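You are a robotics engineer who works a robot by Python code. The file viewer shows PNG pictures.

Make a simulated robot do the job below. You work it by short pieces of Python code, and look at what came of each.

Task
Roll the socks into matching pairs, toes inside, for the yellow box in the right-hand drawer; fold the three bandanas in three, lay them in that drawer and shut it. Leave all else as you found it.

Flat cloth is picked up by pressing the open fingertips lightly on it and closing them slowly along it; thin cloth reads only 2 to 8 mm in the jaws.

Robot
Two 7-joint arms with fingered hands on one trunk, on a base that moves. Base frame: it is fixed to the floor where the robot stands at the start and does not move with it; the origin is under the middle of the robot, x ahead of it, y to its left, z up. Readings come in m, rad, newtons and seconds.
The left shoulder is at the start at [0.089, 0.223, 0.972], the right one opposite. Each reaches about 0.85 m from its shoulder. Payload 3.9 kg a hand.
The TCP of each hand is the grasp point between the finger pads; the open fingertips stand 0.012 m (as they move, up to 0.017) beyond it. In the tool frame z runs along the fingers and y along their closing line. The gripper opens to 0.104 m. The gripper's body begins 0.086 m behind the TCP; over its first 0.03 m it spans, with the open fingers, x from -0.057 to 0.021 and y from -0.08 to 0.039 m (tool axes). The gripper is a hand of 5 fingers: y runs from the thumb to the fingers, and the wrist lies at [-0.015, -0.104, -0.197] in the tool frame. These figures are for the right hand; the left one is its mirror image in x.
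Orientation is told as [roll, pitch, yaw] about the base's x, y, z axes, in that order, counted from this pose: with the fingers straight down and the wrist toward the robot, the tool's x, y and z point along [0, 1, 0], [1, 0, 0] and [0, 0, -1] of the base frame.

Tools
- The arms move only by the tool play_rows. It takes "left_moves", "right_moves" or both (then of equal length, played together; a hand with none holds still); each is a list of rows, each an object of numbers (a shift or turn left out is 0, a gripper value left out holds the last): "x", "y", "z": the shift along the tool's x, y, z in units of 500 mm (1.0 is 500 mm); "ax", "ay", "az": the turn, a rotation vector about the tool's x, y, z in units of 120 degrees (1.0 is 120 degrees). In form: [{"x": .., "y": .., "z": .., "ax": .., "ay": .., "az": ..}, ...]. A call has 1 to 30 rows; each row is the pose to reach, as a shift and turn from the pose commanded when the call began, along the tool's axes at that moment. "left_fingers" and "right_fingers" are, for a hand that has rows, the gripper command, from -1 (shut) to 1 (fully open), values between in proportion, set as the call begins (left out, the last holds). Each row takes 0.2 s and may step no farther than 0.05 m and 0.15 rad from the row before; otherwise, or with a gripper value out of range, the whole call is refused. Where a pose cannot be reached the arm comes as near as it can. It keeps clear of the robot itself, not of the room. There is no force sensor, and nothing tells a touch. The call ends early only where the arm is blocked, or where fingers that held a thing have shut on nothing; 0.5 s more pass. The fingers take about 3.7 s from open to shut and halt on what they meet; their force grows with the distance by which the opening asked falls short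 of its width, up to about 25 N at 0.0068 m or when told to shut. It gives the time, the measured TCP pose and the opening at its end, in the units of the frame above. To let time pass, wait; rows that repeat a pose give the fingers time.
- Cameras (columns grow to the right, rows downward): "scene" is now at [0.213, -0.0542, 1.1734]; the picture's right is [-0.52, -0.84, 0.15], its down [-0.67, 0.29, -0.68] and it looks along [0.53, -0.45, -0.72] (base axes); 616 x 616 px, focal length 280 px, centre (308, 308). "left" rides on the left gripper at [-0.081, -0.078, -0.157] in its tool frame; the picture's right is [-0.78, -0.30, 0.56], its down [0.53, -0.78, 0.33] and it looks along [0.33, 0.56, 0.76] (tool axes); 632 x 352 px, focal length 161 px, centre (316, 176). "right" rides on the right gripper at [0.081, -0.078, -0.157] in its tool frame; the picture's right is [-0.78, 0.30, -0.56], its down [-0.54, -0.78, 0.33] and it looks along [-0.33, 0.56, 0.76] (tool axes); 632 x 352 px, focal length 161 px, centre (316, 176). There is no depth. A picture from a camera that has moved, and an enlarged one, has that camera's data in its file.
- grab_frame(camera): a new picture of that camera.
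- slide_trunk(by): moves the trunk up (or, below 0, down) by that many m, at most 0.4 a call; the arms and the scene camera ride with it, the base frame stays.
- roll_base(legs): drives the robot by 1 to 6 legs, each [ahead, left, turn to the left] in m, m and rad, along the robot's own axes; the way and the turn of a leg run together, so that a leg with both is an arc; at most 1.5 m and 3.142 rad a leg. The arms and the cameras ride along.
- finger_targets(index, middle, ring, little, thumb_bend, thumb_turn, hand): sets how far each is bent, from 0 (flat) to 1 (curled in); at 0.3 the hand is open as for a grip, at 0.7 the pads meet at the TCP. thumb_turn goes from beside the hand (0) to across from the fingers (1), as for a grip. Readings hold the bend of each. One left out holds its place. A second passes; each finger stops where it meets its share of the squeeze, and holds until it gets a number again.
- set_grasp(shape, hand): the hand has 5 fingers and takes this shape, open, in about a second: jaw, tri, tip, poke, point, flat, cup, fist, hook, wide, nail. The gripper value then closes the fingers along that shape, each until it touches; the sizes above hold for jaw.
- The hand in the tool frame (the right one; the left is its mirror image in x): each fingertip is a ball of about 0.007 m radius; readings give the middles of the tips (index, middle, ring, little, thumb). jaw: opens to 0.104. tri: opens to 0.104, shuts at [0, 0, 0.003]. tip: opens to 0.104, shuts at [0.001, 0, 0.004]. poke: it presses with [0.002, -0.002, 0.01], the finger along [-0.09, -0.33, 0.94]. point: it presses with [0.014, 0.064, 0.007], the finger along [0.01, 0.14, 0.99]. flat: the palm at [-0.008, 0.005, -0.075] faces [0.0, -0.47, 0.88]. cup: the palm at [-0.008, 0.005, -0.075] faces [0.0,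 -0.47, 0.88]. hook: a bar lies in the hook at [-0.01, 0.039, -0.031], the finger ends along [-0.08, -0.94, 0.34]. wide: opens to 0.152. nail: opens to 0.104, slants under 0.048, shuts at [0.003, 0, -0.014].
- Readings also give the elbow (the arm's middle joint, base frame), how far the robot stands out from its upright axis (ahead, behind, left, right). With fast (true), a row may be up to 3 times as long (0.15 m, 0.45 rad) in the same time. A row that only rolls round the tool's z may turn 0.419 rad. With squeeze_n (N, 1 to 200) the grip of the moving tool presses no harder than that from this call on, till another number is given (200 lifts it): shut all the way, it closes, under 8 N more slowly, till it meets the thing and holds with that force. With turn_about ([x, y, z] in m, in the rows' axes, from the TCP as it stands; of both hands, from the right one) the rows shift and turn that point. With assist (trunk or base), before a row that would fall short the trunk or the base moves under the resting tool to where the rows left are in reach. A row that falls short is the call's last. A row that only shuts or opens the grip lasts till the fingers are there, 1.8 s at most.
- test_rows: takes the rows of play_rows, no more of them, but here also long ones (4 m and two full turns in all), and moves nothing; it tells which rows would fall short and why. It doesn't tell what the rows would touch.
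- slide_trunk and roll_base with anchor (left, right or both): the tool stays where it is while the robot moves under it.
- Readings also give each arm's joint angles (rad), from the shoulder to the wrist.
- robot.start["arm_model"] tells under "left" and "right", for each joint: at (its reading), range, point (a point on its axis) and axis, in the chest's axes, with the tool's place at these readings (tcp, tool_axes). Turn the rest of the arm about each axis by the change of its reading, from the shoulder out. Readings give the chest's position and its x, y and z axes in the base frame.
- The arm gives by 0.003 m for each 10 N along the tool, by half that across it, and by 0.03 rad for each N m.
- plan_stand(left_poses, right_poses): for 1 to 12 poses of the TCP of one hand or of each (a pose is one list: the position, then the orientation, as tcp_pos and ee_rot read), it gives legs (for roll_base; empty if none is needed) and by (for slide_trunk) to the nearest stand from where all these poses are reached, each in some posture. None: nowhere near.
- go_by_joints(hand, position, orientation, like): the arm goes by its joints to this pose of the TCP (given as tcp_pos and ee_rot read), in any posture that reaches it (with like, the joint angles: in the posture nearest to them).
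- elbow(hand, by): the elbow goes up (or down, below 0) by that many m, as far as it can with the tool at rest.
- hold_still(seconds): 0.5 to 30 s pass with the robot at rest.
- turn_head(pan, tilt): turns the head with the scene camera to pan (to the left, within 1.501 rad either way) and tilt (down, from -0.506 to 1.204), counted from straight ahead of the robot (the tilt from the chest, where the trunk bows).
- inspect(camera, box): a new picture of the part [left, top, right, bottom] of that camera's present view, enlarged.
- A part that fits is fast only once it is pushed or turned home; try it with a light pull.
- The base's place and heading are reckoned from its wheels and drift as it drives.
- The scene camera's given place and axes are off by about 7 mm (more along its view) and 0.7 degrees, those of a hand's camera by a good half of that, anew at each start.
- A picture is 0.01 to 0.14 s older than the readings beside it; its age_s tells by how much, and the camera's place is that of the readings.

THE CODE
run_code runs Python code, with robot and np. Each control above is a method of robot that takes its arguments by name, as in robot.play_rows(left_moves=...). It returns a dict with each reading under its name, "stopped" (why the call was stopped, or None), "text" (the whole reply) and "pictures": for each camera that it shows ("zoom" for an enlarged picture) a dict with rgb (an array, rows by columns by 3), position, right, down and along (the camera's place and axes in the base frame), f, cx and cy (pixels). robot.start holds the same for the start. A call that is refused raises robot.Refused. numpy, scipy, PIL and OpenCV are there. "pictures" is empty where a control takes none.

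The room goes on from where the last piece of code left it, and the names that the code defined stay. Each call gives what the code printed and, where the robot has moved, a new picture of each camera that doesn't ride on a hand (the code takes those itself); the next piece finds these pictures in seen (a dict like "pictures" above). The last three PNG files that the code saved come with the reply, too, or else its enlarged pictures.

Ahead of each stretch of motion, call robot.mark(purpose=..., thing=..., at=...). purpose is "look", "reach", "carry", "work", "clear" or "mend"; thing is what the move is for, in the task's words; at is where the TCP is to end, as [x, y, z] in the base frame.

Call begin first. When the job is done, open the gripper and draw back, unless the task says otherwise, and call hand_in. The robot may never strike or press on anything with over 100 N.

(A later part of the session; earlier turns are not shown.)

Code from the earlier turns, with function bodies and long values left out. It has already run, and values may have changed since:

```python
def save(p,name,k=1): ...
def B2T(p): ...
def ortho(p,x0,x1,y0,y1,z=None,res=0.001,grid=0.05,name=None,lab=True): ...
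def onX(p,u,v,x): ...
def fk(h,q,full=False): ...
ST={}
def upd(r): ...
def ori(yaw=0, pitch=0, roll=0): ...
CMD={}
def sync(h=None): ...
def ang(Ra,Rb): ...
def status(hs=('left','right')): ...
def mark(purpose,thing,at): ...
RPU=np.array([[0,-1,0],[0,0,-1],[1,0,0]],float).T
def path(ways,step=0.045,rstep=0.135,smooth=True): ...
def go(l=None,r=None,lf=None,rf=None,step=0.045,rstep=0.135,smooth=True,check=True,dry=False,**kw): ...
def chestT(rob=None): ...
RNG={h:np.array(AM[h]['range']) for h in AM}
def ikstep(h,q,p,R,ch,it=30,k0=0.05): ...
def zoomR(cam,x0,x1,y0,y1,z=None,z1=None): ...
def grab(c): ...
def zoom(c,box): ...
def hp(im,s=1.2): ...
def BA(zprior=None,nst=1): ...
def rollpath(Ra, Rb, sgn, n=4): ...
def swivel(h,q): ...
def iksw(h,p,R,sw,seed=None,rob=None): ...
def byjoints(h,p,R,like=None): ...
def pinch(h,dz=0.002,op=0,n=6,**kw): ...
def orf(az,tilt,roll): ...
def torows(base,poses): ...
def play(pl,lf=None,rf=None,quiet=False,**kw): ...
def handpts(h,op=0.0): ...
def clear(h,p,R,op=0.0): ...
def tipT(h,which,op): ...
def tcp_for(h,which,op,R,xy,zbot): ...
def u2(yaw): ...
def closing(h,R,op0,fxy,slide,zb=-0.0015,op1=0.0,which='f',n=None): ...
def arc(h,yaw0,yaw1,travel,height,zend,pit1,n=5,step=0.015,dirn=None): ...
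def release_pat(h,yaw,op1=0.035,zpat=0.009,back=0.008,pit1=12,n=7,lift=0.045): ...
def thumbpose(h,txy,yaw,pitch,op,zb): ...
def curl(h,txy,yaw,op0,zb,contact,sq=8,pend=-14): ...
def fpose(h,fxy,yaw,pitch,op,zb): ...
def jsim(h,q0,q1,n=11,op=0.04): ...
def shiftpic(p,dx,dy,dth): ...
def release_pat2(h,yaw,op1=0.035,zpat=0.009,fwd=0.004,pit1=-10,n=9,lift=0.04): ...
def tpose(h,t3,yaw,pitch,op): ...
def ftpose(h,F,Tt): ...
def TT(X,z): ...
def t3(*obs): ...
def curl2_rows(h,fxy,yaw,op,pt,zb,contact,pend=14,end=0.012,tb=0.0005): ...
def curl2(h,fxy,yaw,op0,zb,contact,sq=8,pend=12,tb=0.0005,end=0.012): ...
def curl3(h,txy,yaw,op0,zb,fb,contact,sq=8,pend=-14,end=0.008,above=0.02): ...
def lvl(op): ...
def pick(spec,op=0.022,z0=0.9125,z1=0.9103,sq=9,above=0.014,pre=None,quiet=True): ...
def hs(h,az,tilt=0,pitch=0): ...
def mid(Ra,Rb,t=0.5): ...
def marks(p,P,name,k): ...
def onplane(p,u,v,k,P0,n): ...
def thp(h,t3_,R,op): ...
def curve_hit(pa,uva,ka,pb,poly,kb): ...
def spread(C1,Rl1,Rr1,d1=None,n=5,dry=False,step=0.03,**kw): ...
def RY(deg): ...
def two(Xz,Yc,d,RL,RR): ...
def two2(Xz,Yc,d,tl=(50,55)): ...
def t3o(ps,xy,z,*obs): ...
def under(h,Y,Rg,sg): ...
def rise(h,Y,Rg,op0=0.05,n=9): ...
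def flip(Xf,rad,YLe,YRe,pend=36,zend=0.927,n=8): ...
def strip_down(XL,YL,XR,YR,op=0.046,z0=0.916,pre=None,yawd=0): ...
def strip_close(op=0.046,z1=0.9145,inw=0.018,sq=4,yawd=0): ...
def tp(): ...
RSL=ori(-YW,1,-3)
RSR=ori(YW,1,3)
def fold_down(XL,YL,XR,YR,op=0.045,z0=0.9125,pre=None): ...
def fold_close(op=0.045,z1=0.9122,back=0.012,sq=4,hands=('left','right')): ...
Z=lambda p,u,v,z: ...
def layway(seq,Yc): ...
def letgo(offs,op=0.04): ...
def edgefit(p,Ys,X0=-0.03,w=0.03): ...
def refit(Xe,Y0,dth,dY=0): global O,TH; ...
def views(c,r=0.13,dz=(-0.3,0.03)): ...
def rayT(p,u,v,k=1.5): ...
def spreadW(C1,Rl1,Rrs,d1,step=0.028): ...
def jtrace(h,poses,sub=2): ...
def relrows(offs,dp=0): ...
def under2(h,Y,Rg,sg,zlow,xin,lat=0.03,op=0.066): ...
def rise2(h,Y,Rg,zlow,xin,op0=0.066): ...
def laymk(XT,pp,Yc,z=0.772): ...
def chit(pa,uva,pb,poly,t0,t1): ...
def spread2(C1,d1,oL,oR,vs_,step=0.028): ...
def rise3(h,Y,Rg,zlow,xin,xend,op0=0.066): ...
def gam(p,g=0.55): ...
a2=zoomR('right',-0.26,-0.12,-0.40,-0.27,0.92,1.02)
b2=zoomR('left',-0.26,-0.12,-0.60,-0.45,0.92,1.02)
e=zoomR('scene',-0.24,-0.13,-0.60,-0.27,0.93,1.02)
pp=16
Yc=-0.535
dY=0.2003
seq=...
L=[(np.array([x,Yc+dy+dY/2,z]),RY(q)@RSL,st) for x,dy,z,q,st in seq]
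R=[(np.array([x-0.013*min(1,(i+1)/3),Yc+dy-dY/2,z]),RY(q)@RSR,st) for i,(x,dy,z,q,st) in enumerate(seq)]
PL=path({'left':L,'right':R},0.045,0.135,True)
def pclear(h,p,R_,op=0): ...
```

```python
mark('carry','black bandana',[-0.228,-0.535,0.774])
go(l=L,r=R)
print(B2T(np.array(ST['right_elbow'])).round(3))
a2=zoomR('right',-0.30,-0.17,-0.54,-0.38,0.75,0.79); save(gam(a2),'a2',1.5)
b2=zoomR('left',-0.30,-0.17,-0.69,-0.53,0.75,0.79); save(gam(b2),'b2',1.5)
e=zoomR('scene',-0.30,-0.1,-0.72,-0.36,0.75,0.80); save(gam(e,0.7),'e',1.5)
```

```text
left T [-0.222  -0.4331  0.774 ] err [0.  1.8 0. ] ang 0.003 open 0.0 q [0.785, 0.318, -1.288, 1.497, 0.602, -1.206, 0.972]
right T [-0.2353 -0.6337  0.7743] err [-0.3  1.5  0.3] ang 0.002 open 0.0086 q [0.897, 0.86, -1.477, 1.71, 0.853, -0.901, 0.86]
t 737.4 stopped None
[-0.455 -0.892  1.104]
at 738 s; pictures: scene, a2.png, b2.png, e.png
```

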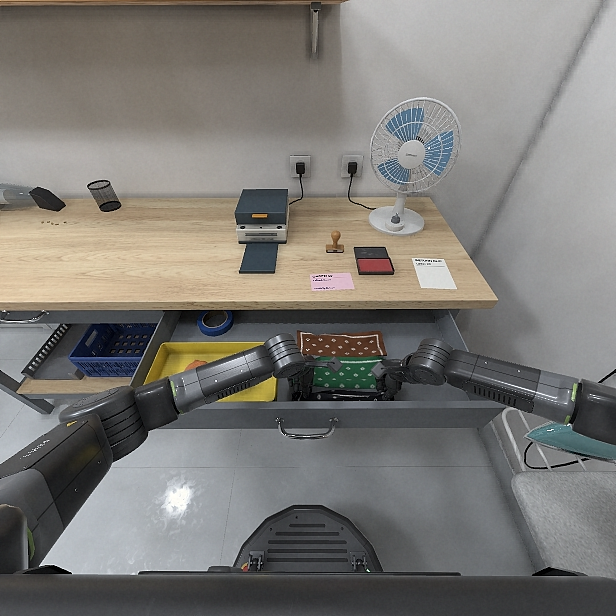

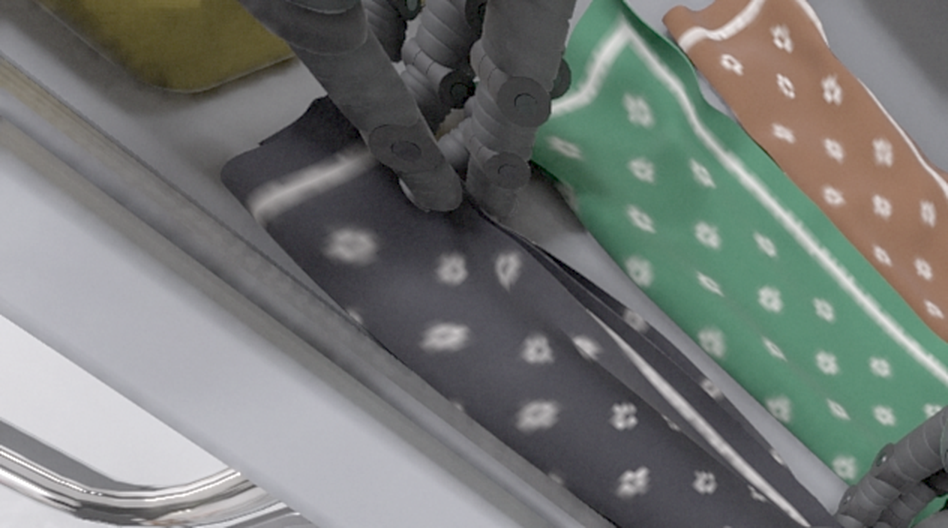

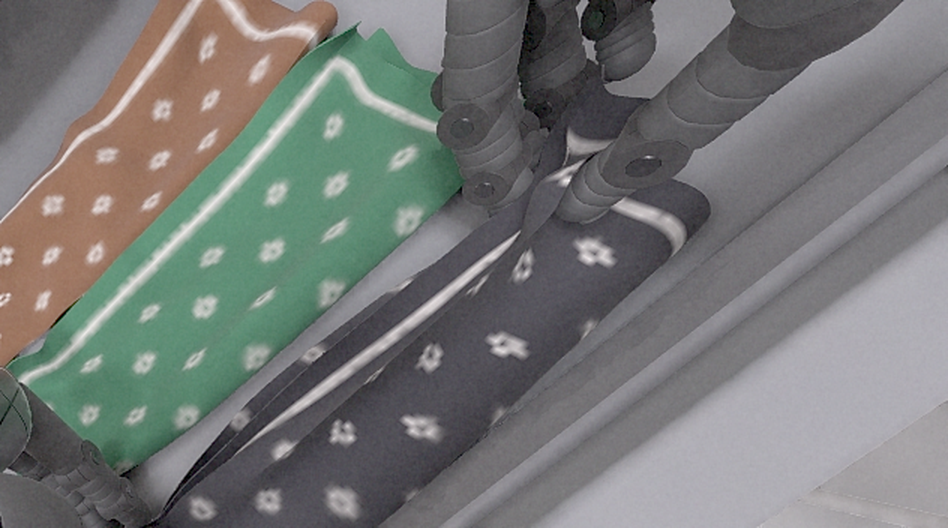

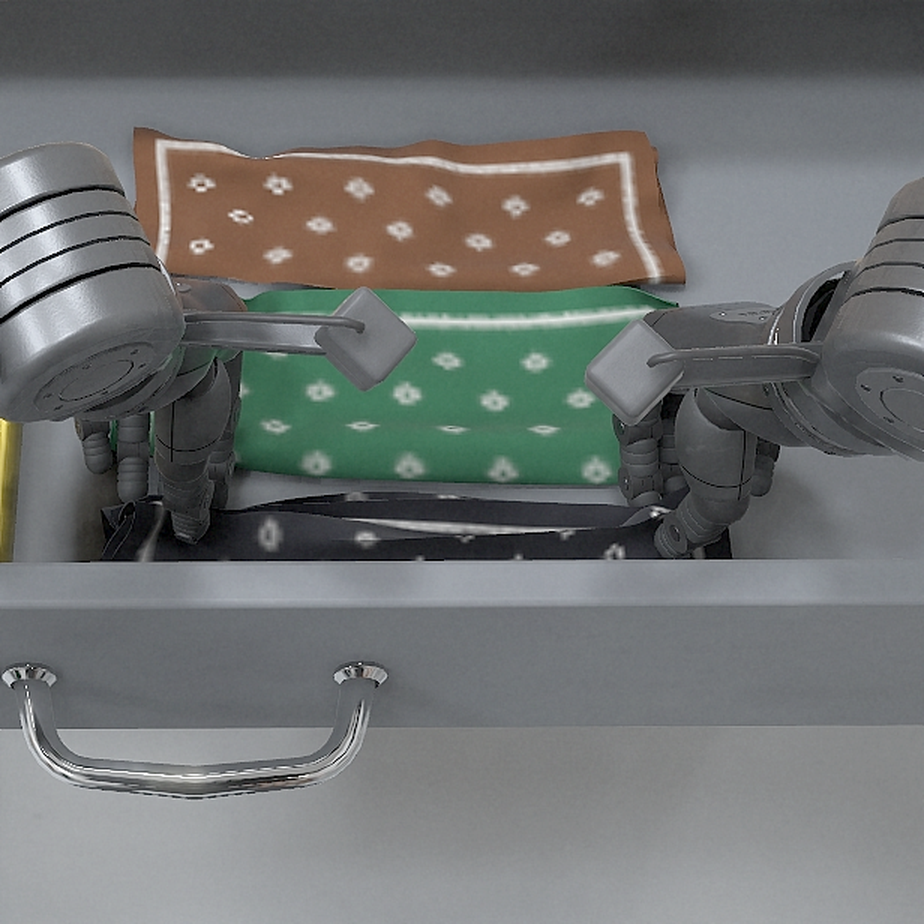

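```python
mark('clear','black bandana',[-0.21,-0.535,0.815])
W=letgo([(0.014,0,0.010,0,0.003),(0.014,0.002,0.04,0,0.014)])
go(**W,lf=0.04,rf=0.04)
a2=zoomR('right',-0.30,-0.17,-0.54,-0.38,0.75,0.79); save(gam(a2),'a2',1.5)
b2=zoomR('left',-0.30,-0.17,-0.69,-0.53,0.75,0.79); save(gam(b2),'b2',1.5)
e=zoomR('scene',-0.30,-0.1,-0.72,-0.36,0.75,0.80); save(gam(e,0.7),'e',1.5)
```

```text
left T [-0.2083 -0.4314  0.8141] err [-0.3  1.5  0.1] ang 0.005 open 0.0392 q [0.859, 0.33, -1.267, 1.546, 0.67, -1.279, 0.969]
right T [-0.221  -0.6361  0.8146] err [0.  1.1 0.6] ang 0.002 open 0.0394 q [0.965, 0.887, -1.44, 1.754, 0.934, -0.979, 0.822]
t 739.8 stopped None
at 740 s; pictures: scene, a2.png, b2.png, e.png
```

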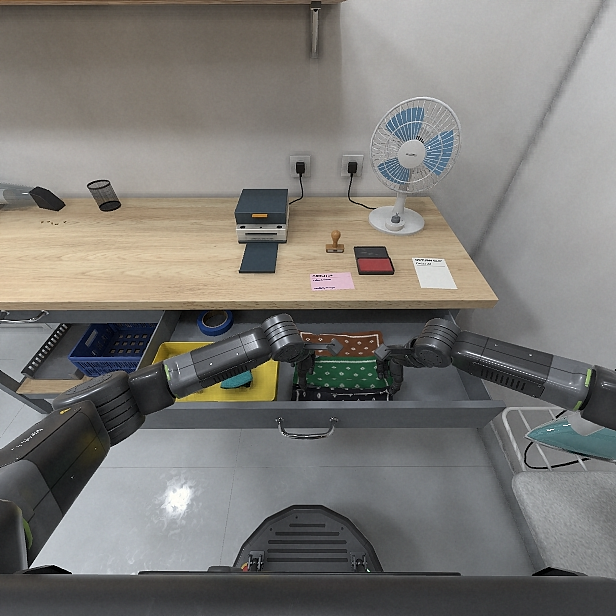

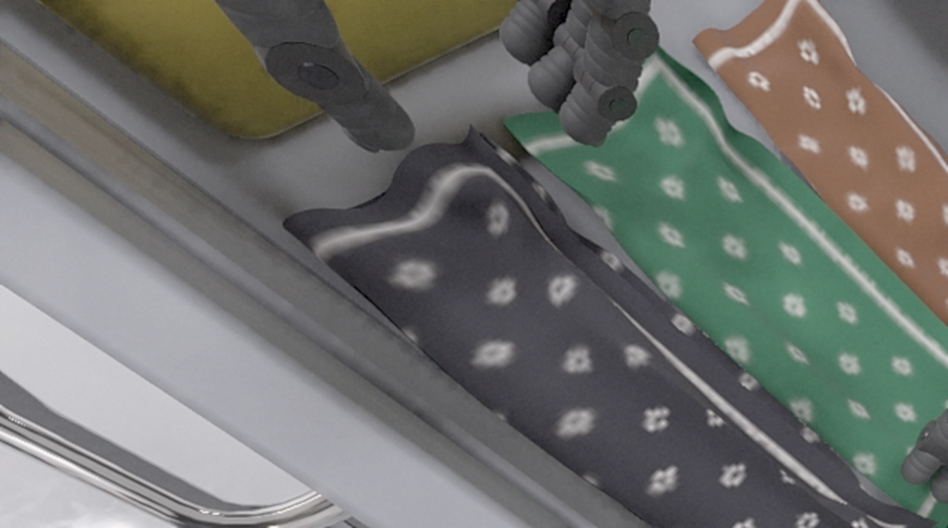

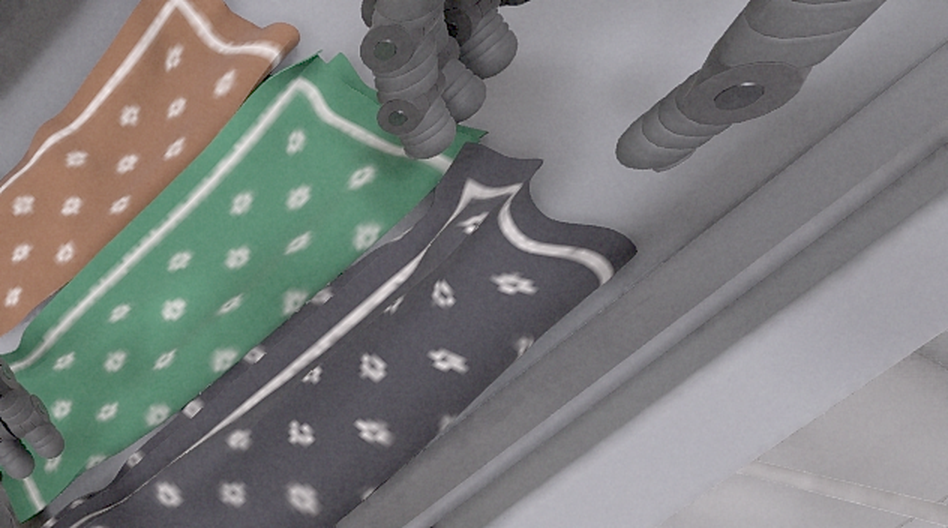

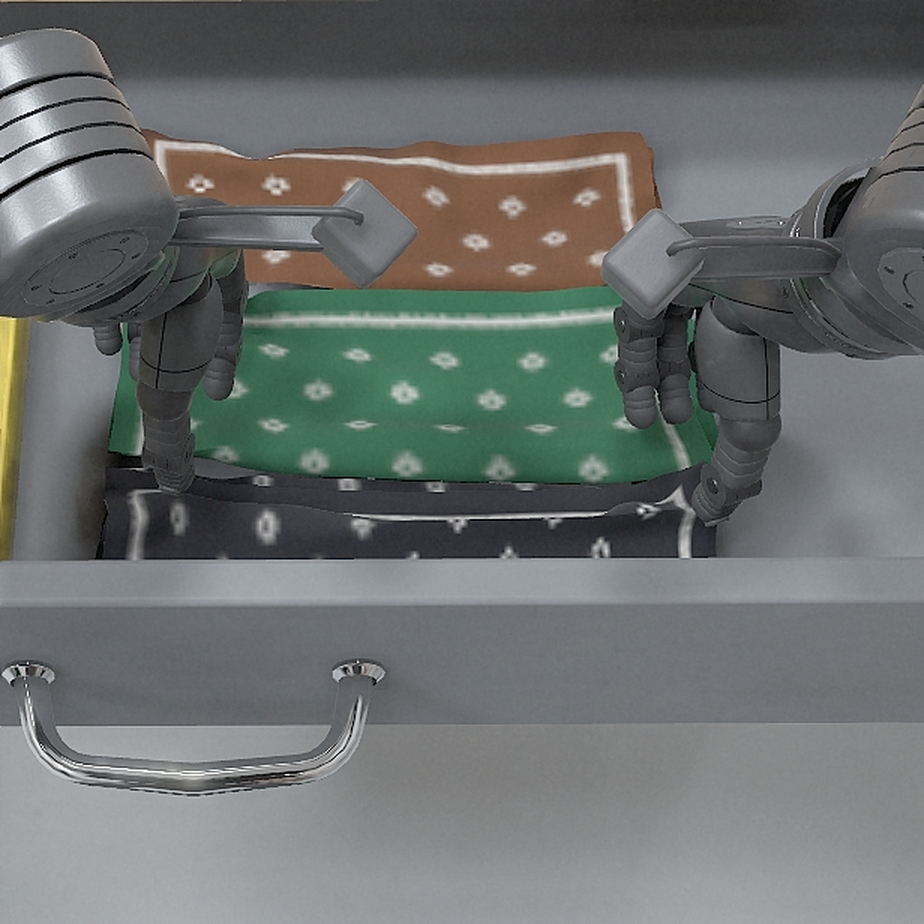

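```python
print('R stripe corner',t3((e,682,492,1.5),(b2,473,183,1.5)),'ridge flower',t3((e,646,510,1.5),(b2,470,224,1.5)),'flower',t3((e,600,549,1.5),(b2,443,293,1.5)))
print('L flower',t3((e,180,518,1.5),(a2,498,217,1.5)),t3((e,266,525,1.5),(a2,563,290,1.5)),t3((e,361,526,1.5),(a2,637,354,1.5)), 'stripe corner',t3((e,138,495,1.5),(a2,470,170,1.5)))
pl_=grab('left'); pr_=grab('right')
bl=zoomR('left',-0.31,-0.18,-0.70,-0.38,0.75,0.775); br=zoomR('right',-0.31,-0.18,-0.70,-0.38,0.75,0.775)
for n,p in(('ol',bl),('or',br)):
    q=dict(p); q['rgb']=gam(p,0.6); ortho(q,-0.32,-0.16,-0.70,-0.37,z=0.760,res=0.00035,grid=0.02,name=n)
```

```text
R stripe corner (array([-0.2142, -0.649 ,  0.7648]), array([0.0005, 0.0005])) ridge flower (array([-0.2272, -0.6293,  0.7734]), array([0.0005, 0.0005])) flower (array([-0.2402, -0.6091,  0.7625]), array([0.0001, 0.0001]))
L flower (array([-0.2258, -0.4276,  0.761 ]), array([0.0006, 0.0006])) (array([-0.2311, -0.4655,  0.7635]), array([0.0004, 0.0004])) (array([-0.2328, -0.506 ,  0.768 ]), array([0.0004, 0.0004])) stripe corner (array([-0.2183, -0.4095,  0.7652]), array([0.0005, 0.0005]))
at 740 s; pictures: ol.png, or.png
```

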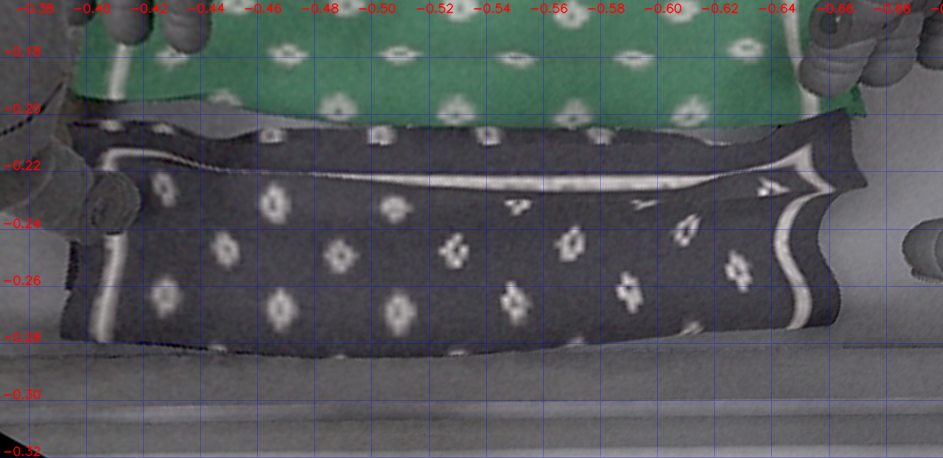

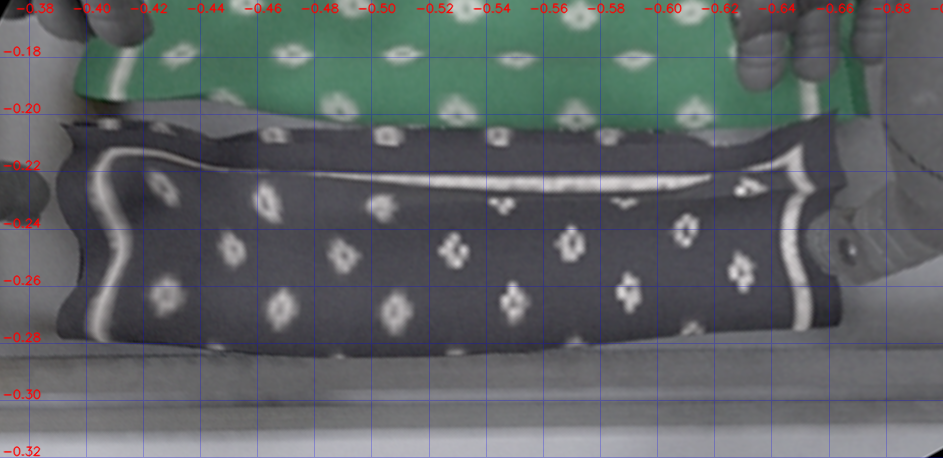

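```python
Wy={}
for h,Y,sx in(('left',-0.440,-1),('right',-0.627,1)):
    R_=CMD[h][1]; tipm=np.array([sx*-0.0025,0.0155,0.0036]); off=R_@tipm
    def tcp(X,z): return np.array([X-off[0],Y,z-off[2]])
    Wy[h[0]]=[(tcp(-0.224,0.785),R_,0.008),(tcp(-0.224,0.7615),R_,0.008),(tcp(-0.211,0.7612),R_,0.005),(tcp(-0.210,0.775),R_,0.008),(tcp(-0.208,0.81),R_,0.02)]
    print(h,[w[0].round(3).tolist() for w in Wy[h[0]]],pclear(h,Wy[h[0]][1][0],R_,0.016))
if go(**Wy,dry=True):
    mark('work','black bandana',[-0.225,-0.533,0.769])
    go(**Wy,lf=0.016,rf=0.016,smooth=False)
a2=zoomR('right',-0.30,-0.17,-0.54,-0.38,0.75,0.79); save(gam(a2),'a2',1.5)
b2=zoomR('left',-0.30,-0.17,-0.69,-0.53,0.75,0.79); save(gam(b2),'b2',1.5)
bl=zoomR('left',-0.31,-0.18,-0.70,-0.38,0.75,0.775); q=dict(bl); q['rgb']=gam(bl,0.6); ortho(q,-0.32,-0.16,-0.70,-0.37,z=0.760,res=0.00035,grid=0.02,name='ol')
```

```text
left [[-0.238, -0.44, 0.793], [-0.238, -0.44, 0.77], [-0.225, -0.44, 0.769], [-0.224, -0.44, 0.783], [-0.222, -0.44, 0.818]] [(np.float64(0.019), 11), (np.float64(0.017), 2)]
right [[-0.238, -0.627, 0.793], [-0.238, -0.627, 0.77], [-0.225, -0.627, 0.769], [-0.224, -0.627, 0.783], [-0.222, -0.627, 0.818]] [(np.float64(0.019), 11), (np.float64(0.017), 2)]
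14 rows: ['every row is in reach']
left T [-0.2225 -0.4387  0.8184] err [-0.7  1.3  0.3] ang 0.005 open 0.0172 q [0.852, 0.33, -1.279, 1.597, 0.653, -1.311, 1.011]
right T [-0.2224 -0.6258  0.8183] err [-0.6  1.2  0.2] ang 0.001 open 0.0164 q [0.974, 0.869, -1.445, 1.768, 0.922, -0.998, 0.852]
t 743.1 stopped None
at 743 s; pictures: scene, a2.png, b2.png, ol.png
```

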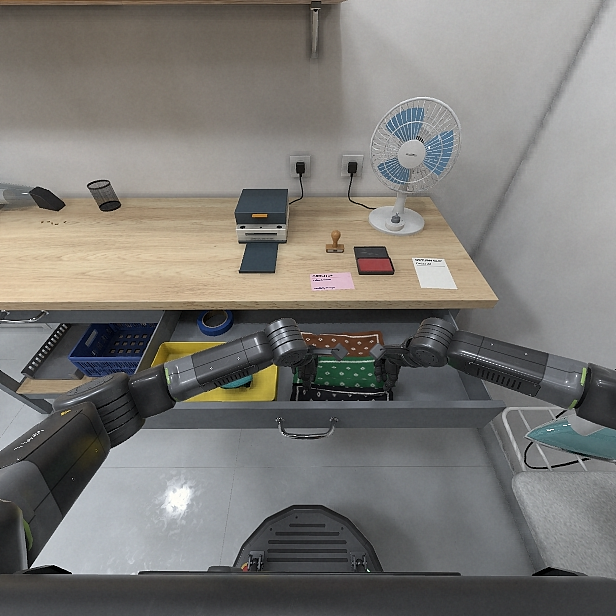

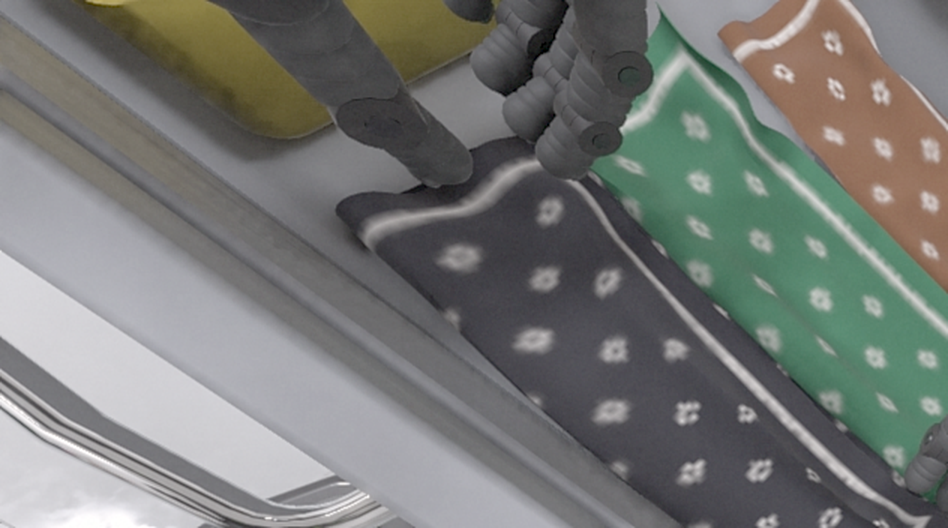

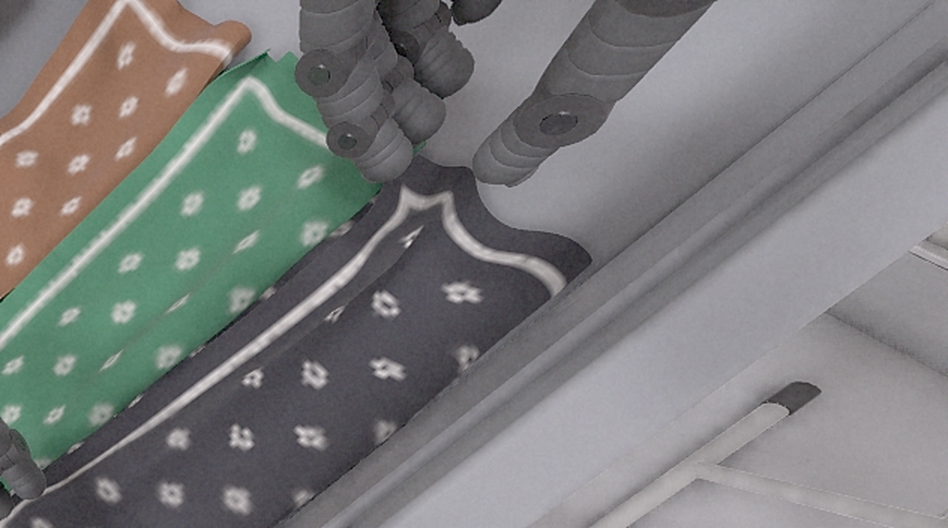

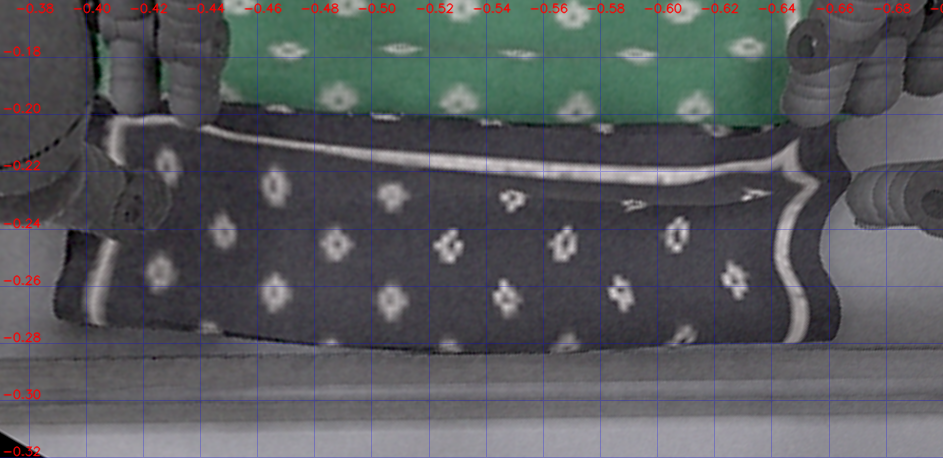

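```python
print(np.round(RPU,3)); print(chestT()); print(ST['trunk travel left (down, up)'], ST['chest position'])
e=zoom('scene',[255,395,355,455]); save(e,'e',1.5)
pl_=grab('left'); pr_=grab('right'); save(pl_,'l',1.5); save(pr_,'r',1.5)
```

```text
[[ 0.  0.  1.]
 [-1.  0.  0.]
 [ 0. -1.  0.]]
(array([-0.6755, -0.4366,  1.2446]), array([[ 1.    , -0.0068,  0.006 ],
       [ 0.0068,  1.    , -0.001 ],
       [-0.006 ,  0.001 ,  1.    ]]))
[-0.359, 0.033] [-0.1923, -0.3678, 1.2446]
at 743 s; pictures: e.png, l.png, r.png
```

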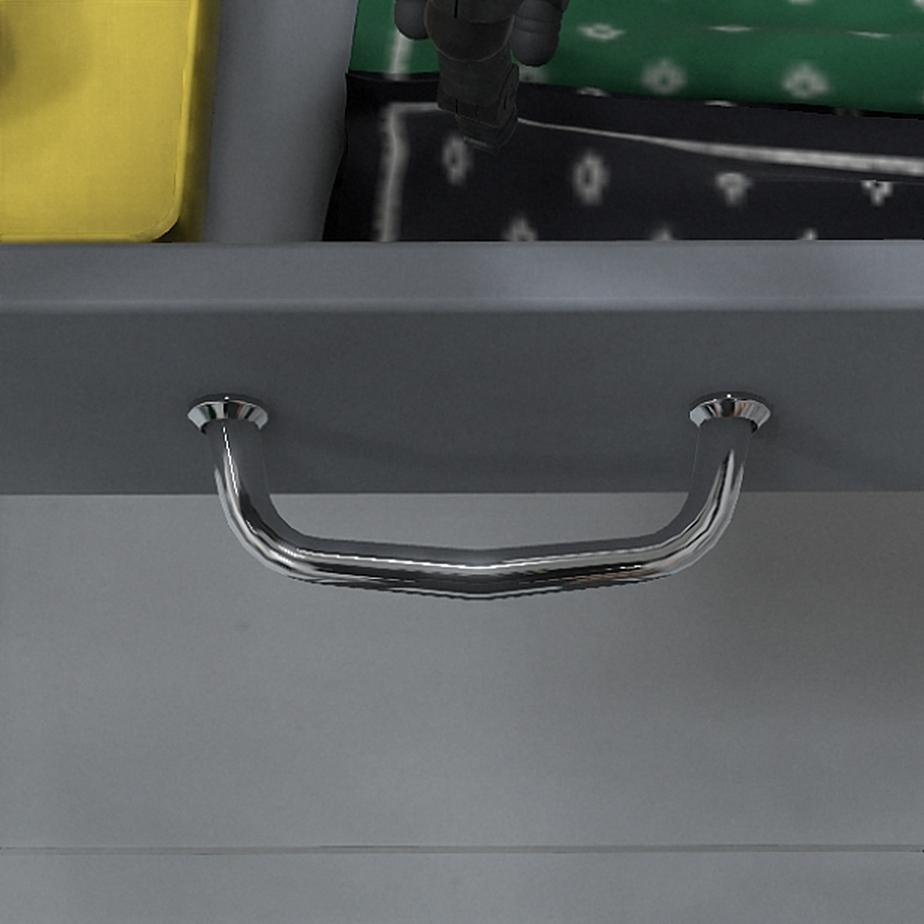

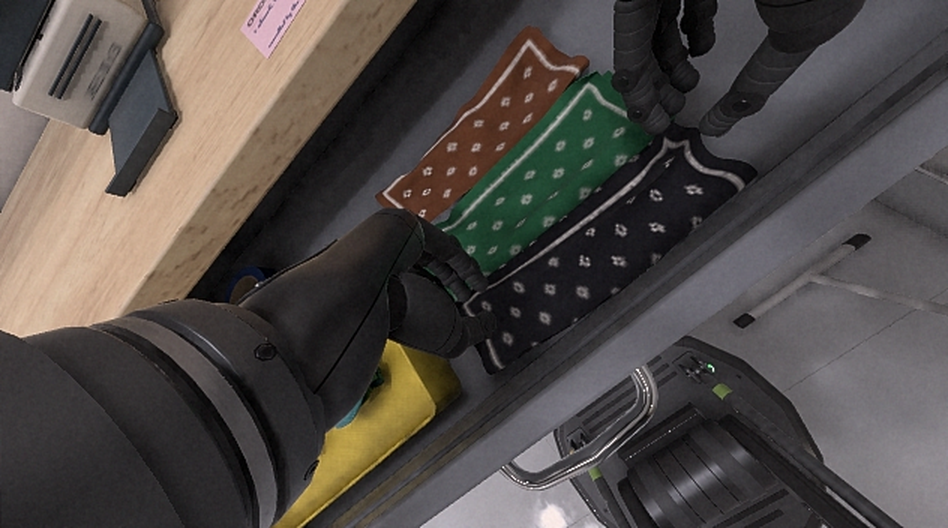

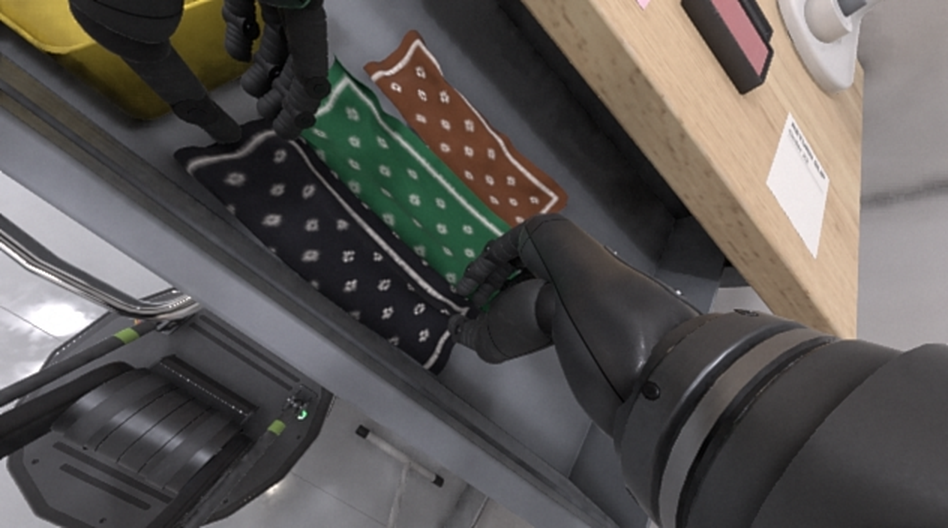

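```python
print('handle',Z(e,480,575,0.794),'rosettes',onX(e,228/1.5,410/1.5,-0.307) if False else '')
print('panel top outer',Z(e,100,310,0.86),Z(e,850,308,0.86))
print('panel bottom',onplane(e,480,492,1.5,[-0.307,0,0],np.array([1.,0,0])).round(3),'rosette',onplane(e,228,412,1.5,[-0.308,0,0],np.array([1.,0,0])).round(3),onplane(e,730,410,1.5,[-0.308,0,0],np.array([1.,0,0])).round(3))
ch=chestT()
for h in('left','right'):
    q=np.array(ST[h+'_joint angles']); pts=fk(h,q,True)[2]; print(h,[(ch[0]+ch[1]@p).round(3).tolist() for p in pts]); print(RNG[h].round(2).tolist())
def sim(h,way,dz=0,q=None,start=None):
    ch=chestT(); ch=(ch[0]+np.array([0,0,dz]),ch[1]); q=np.array(ST[h+'_joint angles']) if q is None else q
    prev=CMD[h] if start is None else start
    for p_,R_ in way:
        p_=np.array(p_,float); n=max(2,int(max(np.linalg.norm(p_-prev[0])/0.02,ang(prev[1],R_)/0.06))); err=0
        for s in range(1,n+1):
            q,ep,er=ikstep(h,q,prev[0]+(p_-prev[0])*s/n,mid(prev[1],R_,s/n),ch,it=8); err=max(err,ep+0.3*er)
        pts=fk(h,q,True)[2]; prev=(p_,R_)
        print('  ',p_.round(3),q.round(2),'err %.3f'%err,'elbow',(ch[0]+ch[1]@pts[3]).round(2),'wrist',(ch[0]+ch[1]@pts[5]).round(2),'d %.2f'%np.linalg.norm(pts[5]-pts[1]))
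    return q
print('right, no trunk')
sim('right',[([-0.24,-0.62,0.91],ori(12,5,3)),([-0.35,-0.60,0.90],ori(12,-25,3)),([-0.34,-0.59,0.79],ori(12,-35,0)),([-0.15,-0.59,0.785],ori(8,-48,0)),([0.04,-0.59,0.78],ori(5,-60,0))])
```

```text
handle [-0.347 -0.435  0.794] rosettes 
panel top outer [-0.31  -0.345  0.86 ] [-0.308 -0.524  0.86 ]
panel bottom [-0.307 -0.435  0.739] rosette [-0.308 -0.37   0.795] [-0.308 -0.499  0.798]
left [[-0.638, -0.281, 1.245], [-0.638, -0.212, 1.245], [-0.568, -0.179, 1.183], [-0.398, -0.122, 1.039], [-0.344, -0.204, 1.03], [-0.259, -0.392, 1.035], [-0.242, -0.401, 0.984]]
[[-1.15, 2.97], [-0.4, 2.57], [-2.57, 2.57], [0.03, 2.51], [-2.86, 2.86], [-2.01, 2.01], [-3.0, 3.0]]
right [[-0.636, -0.588, 1.245], [-0.635, -0.658, 1.245], [-0.582, -0.732, 1.209], [-0.445, -0.894, 1.119], [-0.377, -0.831, 1.086], [-0.259, -0.67, 1.035], [-0.241, -0.661, 0.984]]
[[-1.15, 2.97], [-0.4, 2.57], [-2.57, 2.57], [0.03, 2.51], [-2.86, 2.86], [-2.01, 2.01], [-3.0, 3.0]]
right, no trunk
   [-0.24 -0.62  0.91] [ 1.03  1.01 -1.39  2.13  0.73 -1.12  1.05] err 0.000 elbow [-0.47 -0.92  1.15] wrist [-0.32 -0.66  1.11] d 0.34
   [-0.35 -0.6   0.9 ] [ 0.45  1.16 -1.5   2.48 -0.61 -1.13  1.63] err 0.003 elbow [-0.57 -0.95  1.11] wrist [-0.52 -0.66  1.03] d 0.24
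   [-0.34 -0.59  0.79] [ 0.27  0.92 -1.54  2.02 -1.1  -1.12  1.92] err 0.000 elbow [-0.58 -0.91  1.04] wrist [-0.53 -0.65  0.89] d 0.37
   [-0.15  -0.59   0.785] [ 0.48  0.66 -1.39  1.5  -1.2  -0.93  2.18] err 0.000 elbow [-0.51 -0.84  1.01] wrist [-0.36 -0.64  0.84] d 0.49
   [ 0.04 -0.59  0.78] [ 0.79  0.03 -1.51  0.17 -1.62 -0.88  2.97] err 0.030 elbow [-0.4  -0.65  1.01] wrist [-0.19 -0.62  0.8 ] d 0.63
at 743 s; pictures: none, as the robot has not moved
```

```python
DZ=-0.13
WL=[([-0.228,-0.43,0.875],ori(-12,12,-3)),([-0.275,-0.37,0.915],ori(-10,-10,-2)),([-0.350,-0.30,0.91],ori(-4,-38,0))]
WR=[([-0.222,-0.628,0.875],ori(12,14,3)),([-0.21,-0.61,0.97],ori(12,6,3)),([-0.19,-0.58,1.07],ori(14,-4,3))]
print('left'); qL=sim('left',WL); print('right'); qR=sim('right',WR)
st0=(np.array(WL[-1][0])+np.array([0,0,DZ]),WL[-1][1])
PUSH=[([-0.324,-0.30,0.778],ori(-3,-40,0)),([-0.15,-0.30,0.774],ori(-2,-52,0)),([0.0,-0.30,0.77],ori(0,-62,0)),([0.036,-0.30,0.77],ori(0,-62,0))]
print('push'); sim('left',PUSH,DZ,qL,st0)
PL=path({'left':WL,'right':WR},0.045,0.135,True)
print([pclear('left',*x,0.016) for x in PL['left']])
print(min(pclear('right',*x,0.04)[0][0] for x in PL['right']))
go(l=WL,r=WR,dry=True)
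```

```text
left
   [-0.228 -0.43   0.875] [ 0.92  0.37 -1.28  1.78  0.62 -1.45  1.08] err 0.000 elbow [-0.39 -0.11  1.06] wrist [-0.28 -0.39  1.09] d 0.43
   [-0.275 -0.37   0.915] [ 0.8   0.66 -1.38  2.28  0.13 -1.47  1.32] err 0.000 elbow [-0.44 -0.03  1.06] wrist [-0.41 -0.32  1.09] d 0.30
   [-0.35 -0.3   0.91] [ 0.4   0.89 -1.63  2.41 -0.97 -1.5   1.61] err 0.000 elbow [-0.56  0.03  1.04] wrist [-0.55 -0.27  1.  ] d 0.26
right
   [-0.222 -0.628  0.875] [ 1.06  0.92 -1.42  1.91  0.91 -1.12  0.9 ] err 0.000 elbow [-0.45 -0.91  1.14] wrist [-0.27 -0.66  1.09] d 0.40
   [-0.21 -0.61  0.97] [ 1.19  0.95 -1.33  2.07  0.93 -1.23  0.97] err 0.000 elbow [-0.44 -0.91  1.17] wrist [-0.29 -0.65  1.18] d 0.36
   [-0.19 -0.58  1.07] [ 1.34  0.91 -1.25  2.14  0.96 -1.31  1.  ] err 0.000 elbow [-0.42 -0.9   1.2 ] wrist [-0.3  -0.63  1.26] d 0.34
push
   [-0.324 -0.3    0.778] [ 0.42  0.86 -1.59  2.35 -0.94 -1.47  1.64] err 0.000 elbow [-0.55  0.02  0.91] wrist [-0.53 -0.27  0.86] d 0.28
   [-0.15  -0.3    0.774] [ 0.64  0.71 -1.45  1.86 -0.92 -1.19  1.84] err 0.000 elbow [-0.48 -0.01  0.91] wrist [-0.37 -0.28  0.81] d 0.41
   [ 0.   -0.3   0.77] [ 0.78  0.42 -1.39  1.19 -1.14 -0.98  2.19] err 0.000 elbow [-0.42 -0.09  0.9 ] wrist [-0.22 -0.29  0.77] d 0.54
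   [ 0.036 -0.3    0.77 ] [ 0.83  0.34 -1.38  1.   -1.18 -0.91  2.28] err 0.000 elbow [-0.4  -0.12  0.9 ] wrist [-0.19 -0.29  0.77] d 0.57
[[(np.float64(0.042), 4), (np.float64(0.103), 0)], [(np.float64(0.041), 4), (np.float64(0.121), 0)], [(np.float64(0.04), 4), (np.float64(0.129), 0)], [(np.float64(0.04), 4), (np.float64(0.132), 0)], [(np.float64(0.038), 4), (np.float64(0.134), 0)], [(np.float64(0.037), 4), (np.float64(0.14), 0)], [(np.float64(0.042), 4), (np.float64(0.152), 0)], [(np.float64(0.052), 1), (np.float64(0.166), 0)]]
0.035
8 rows: ['every row is in reach']
at 743 s; pictures: scene
```

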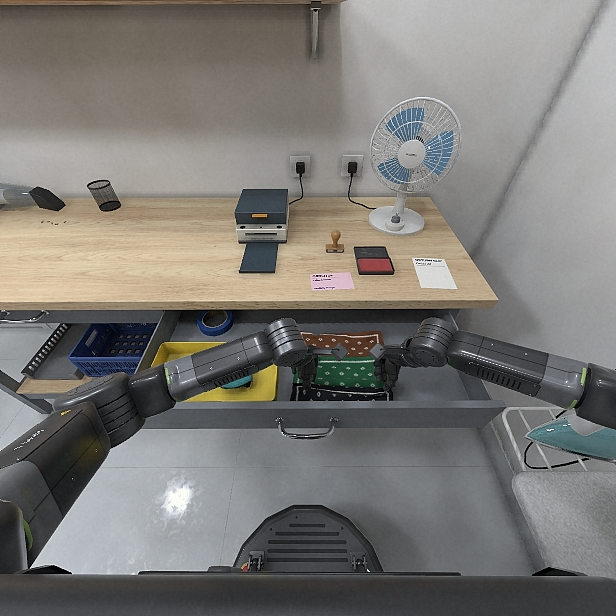

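```python
WR[-1]=([-0.17,-0.55,1.09],ori(14,-6,3))
mark('reach','drawer',[-0.35,-0.30,0.78])
go(l=WL,r=WR,lf=0,rf=0.104,squeeze_n=200)
print(B2T(np.array(ST['right_elbow'])).round(3),B2T(np.array(ST['left_elbow'])).round(3))
a=zoom('scene',[130,300,400,415]); save(gam(a,0.8),'a',1.5)
b=zoom('scene',[165,345,270,405]); save(gam(b,0.8),'b',1.5)
c=zoom('scene',[280,320,405,410]); save(gam(c,0.7),'c',1.5)
```

```text
left T [-0.3507 -0.2976  0.9102] err [-0.7  2.4  0.2] ang 0.006 open 0.0 q [0.38, 0.899, -1.614, 2.409, -0.976, -1.482, 1.623]
right T [-0.1712 -0.5466  1.0906] err [-1.2  3.4  0.6] ang 0.005 open 0.097 q [1.382, 0.787, -1.234, 2.075, 0.934, -1.368, 1.03]
t 745.7 stopped None
[-0.393 -0.876  1.205] [-0.56   0.032  1.041]
at 748 s; pictures: scene, a.png, b.png, c.png
```

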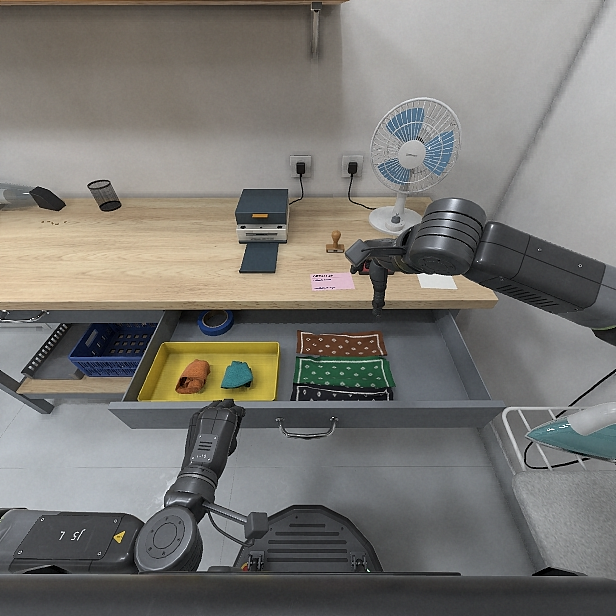

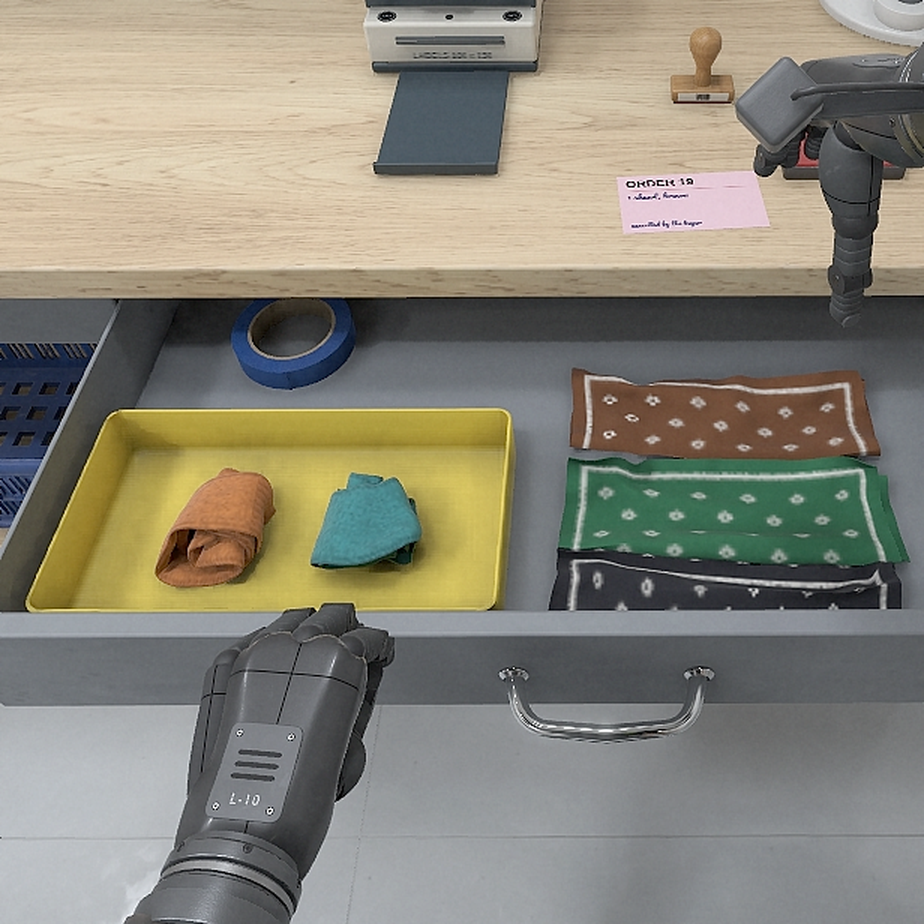

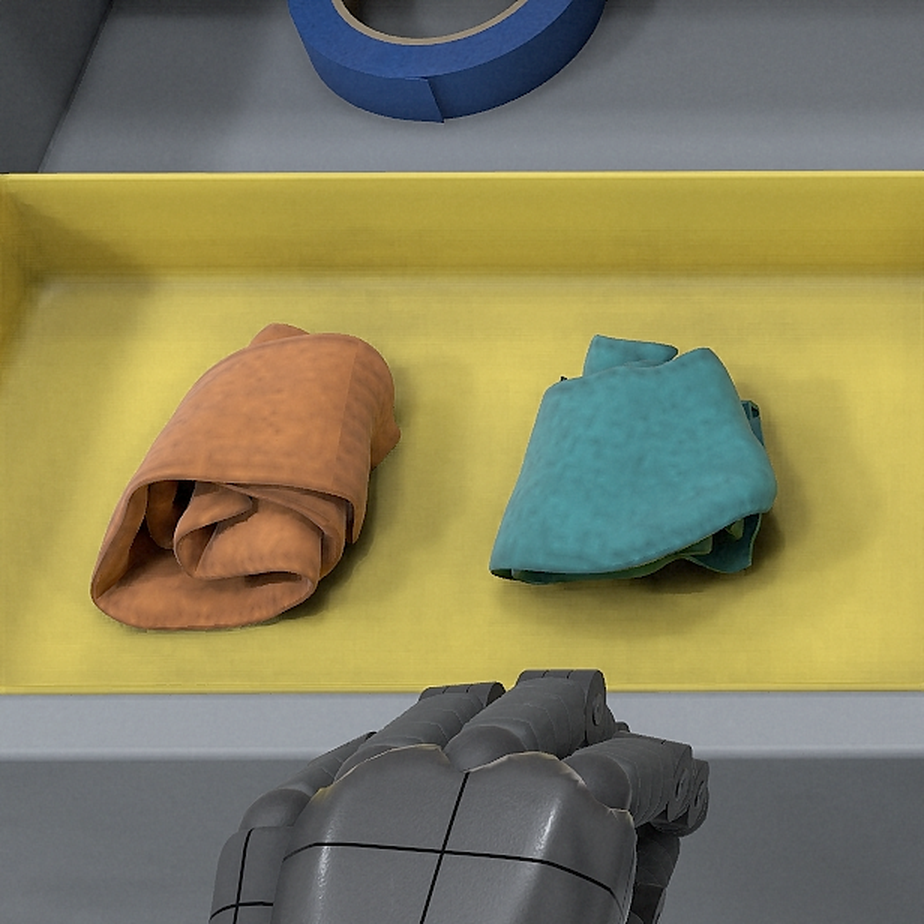

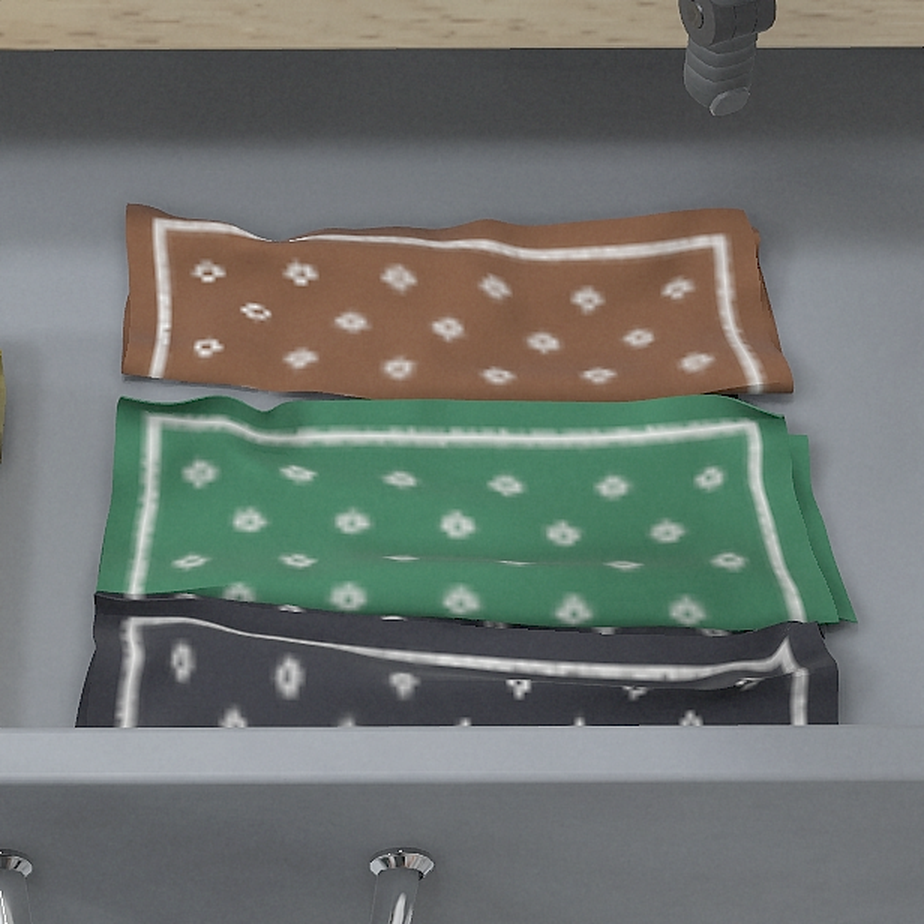

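```python
mark('reach','drawer',[-0.35,-0.30,0.78])
r=upd(robot.slide_trunk(by=-0.13)); print(r['stopped']); sync(); status(); tp()
print(chestT()[0].round(3),B2T(np.array(ST['right_elbow'])).round(3))
PUSH=[([-0.328,-0.30,0.779],ori(-3,-40,0),0.012),([-0.305,-0.30,0.778],ori(-3,-41,0),0.007),([-0.27,-0.30,0.777],ori(-3,-44,0),0.016),([-0.15,-0.30,0.774],ori(-2,-52,0),0.024),([-0.04,-0.30,0.77],ori(0,-61,0),0.024),([0.005,-0.30,0.77],ori(0,-62,0),0.015)]
go(l=PUSH+[([0.04,-0.30,0.77],ori(0,-62,0),0.015)],dry=True)
pl_=grab('left'); save(pl_,'l',2)
```

```text
None
left T [-0.3504 -0.2981  0.7805] err [0. 0. 0.] ang 0.000 open 0.0 q [-0.304, 0.733, -0.866, 2.452, -1.114, -1.04, 1.326]
right T [-0.1713 -0.5466  0.9618] err [0. 0. 0.] ang 0.000 open 0.097 q [1.161, 0.67, -0.836, 2.168, 0.819, -1.642, 0.897]
t 750.3 stopped None
left [[-0.3441, -0.3044, 0.78], [-0.3467, -0.2875, 0.7792], [-0.346, -0.2709, 0.7823], [-0.3529, -0.2978, 0.7763]] 0.0
right [[-0.1192, -0.5274, 0.9634], [-0.1112, -0.5429, 0.9638], [-0.1063, -0.5592, 0.9666], [-0.229, -0.5605, 0.954]] 0.097
[-0.651 -0.435  1.113] [-0.369 -0.848  0.993]
23 rows: ['every row is in reach']
at 751 s; pictures: scene, l.png
```

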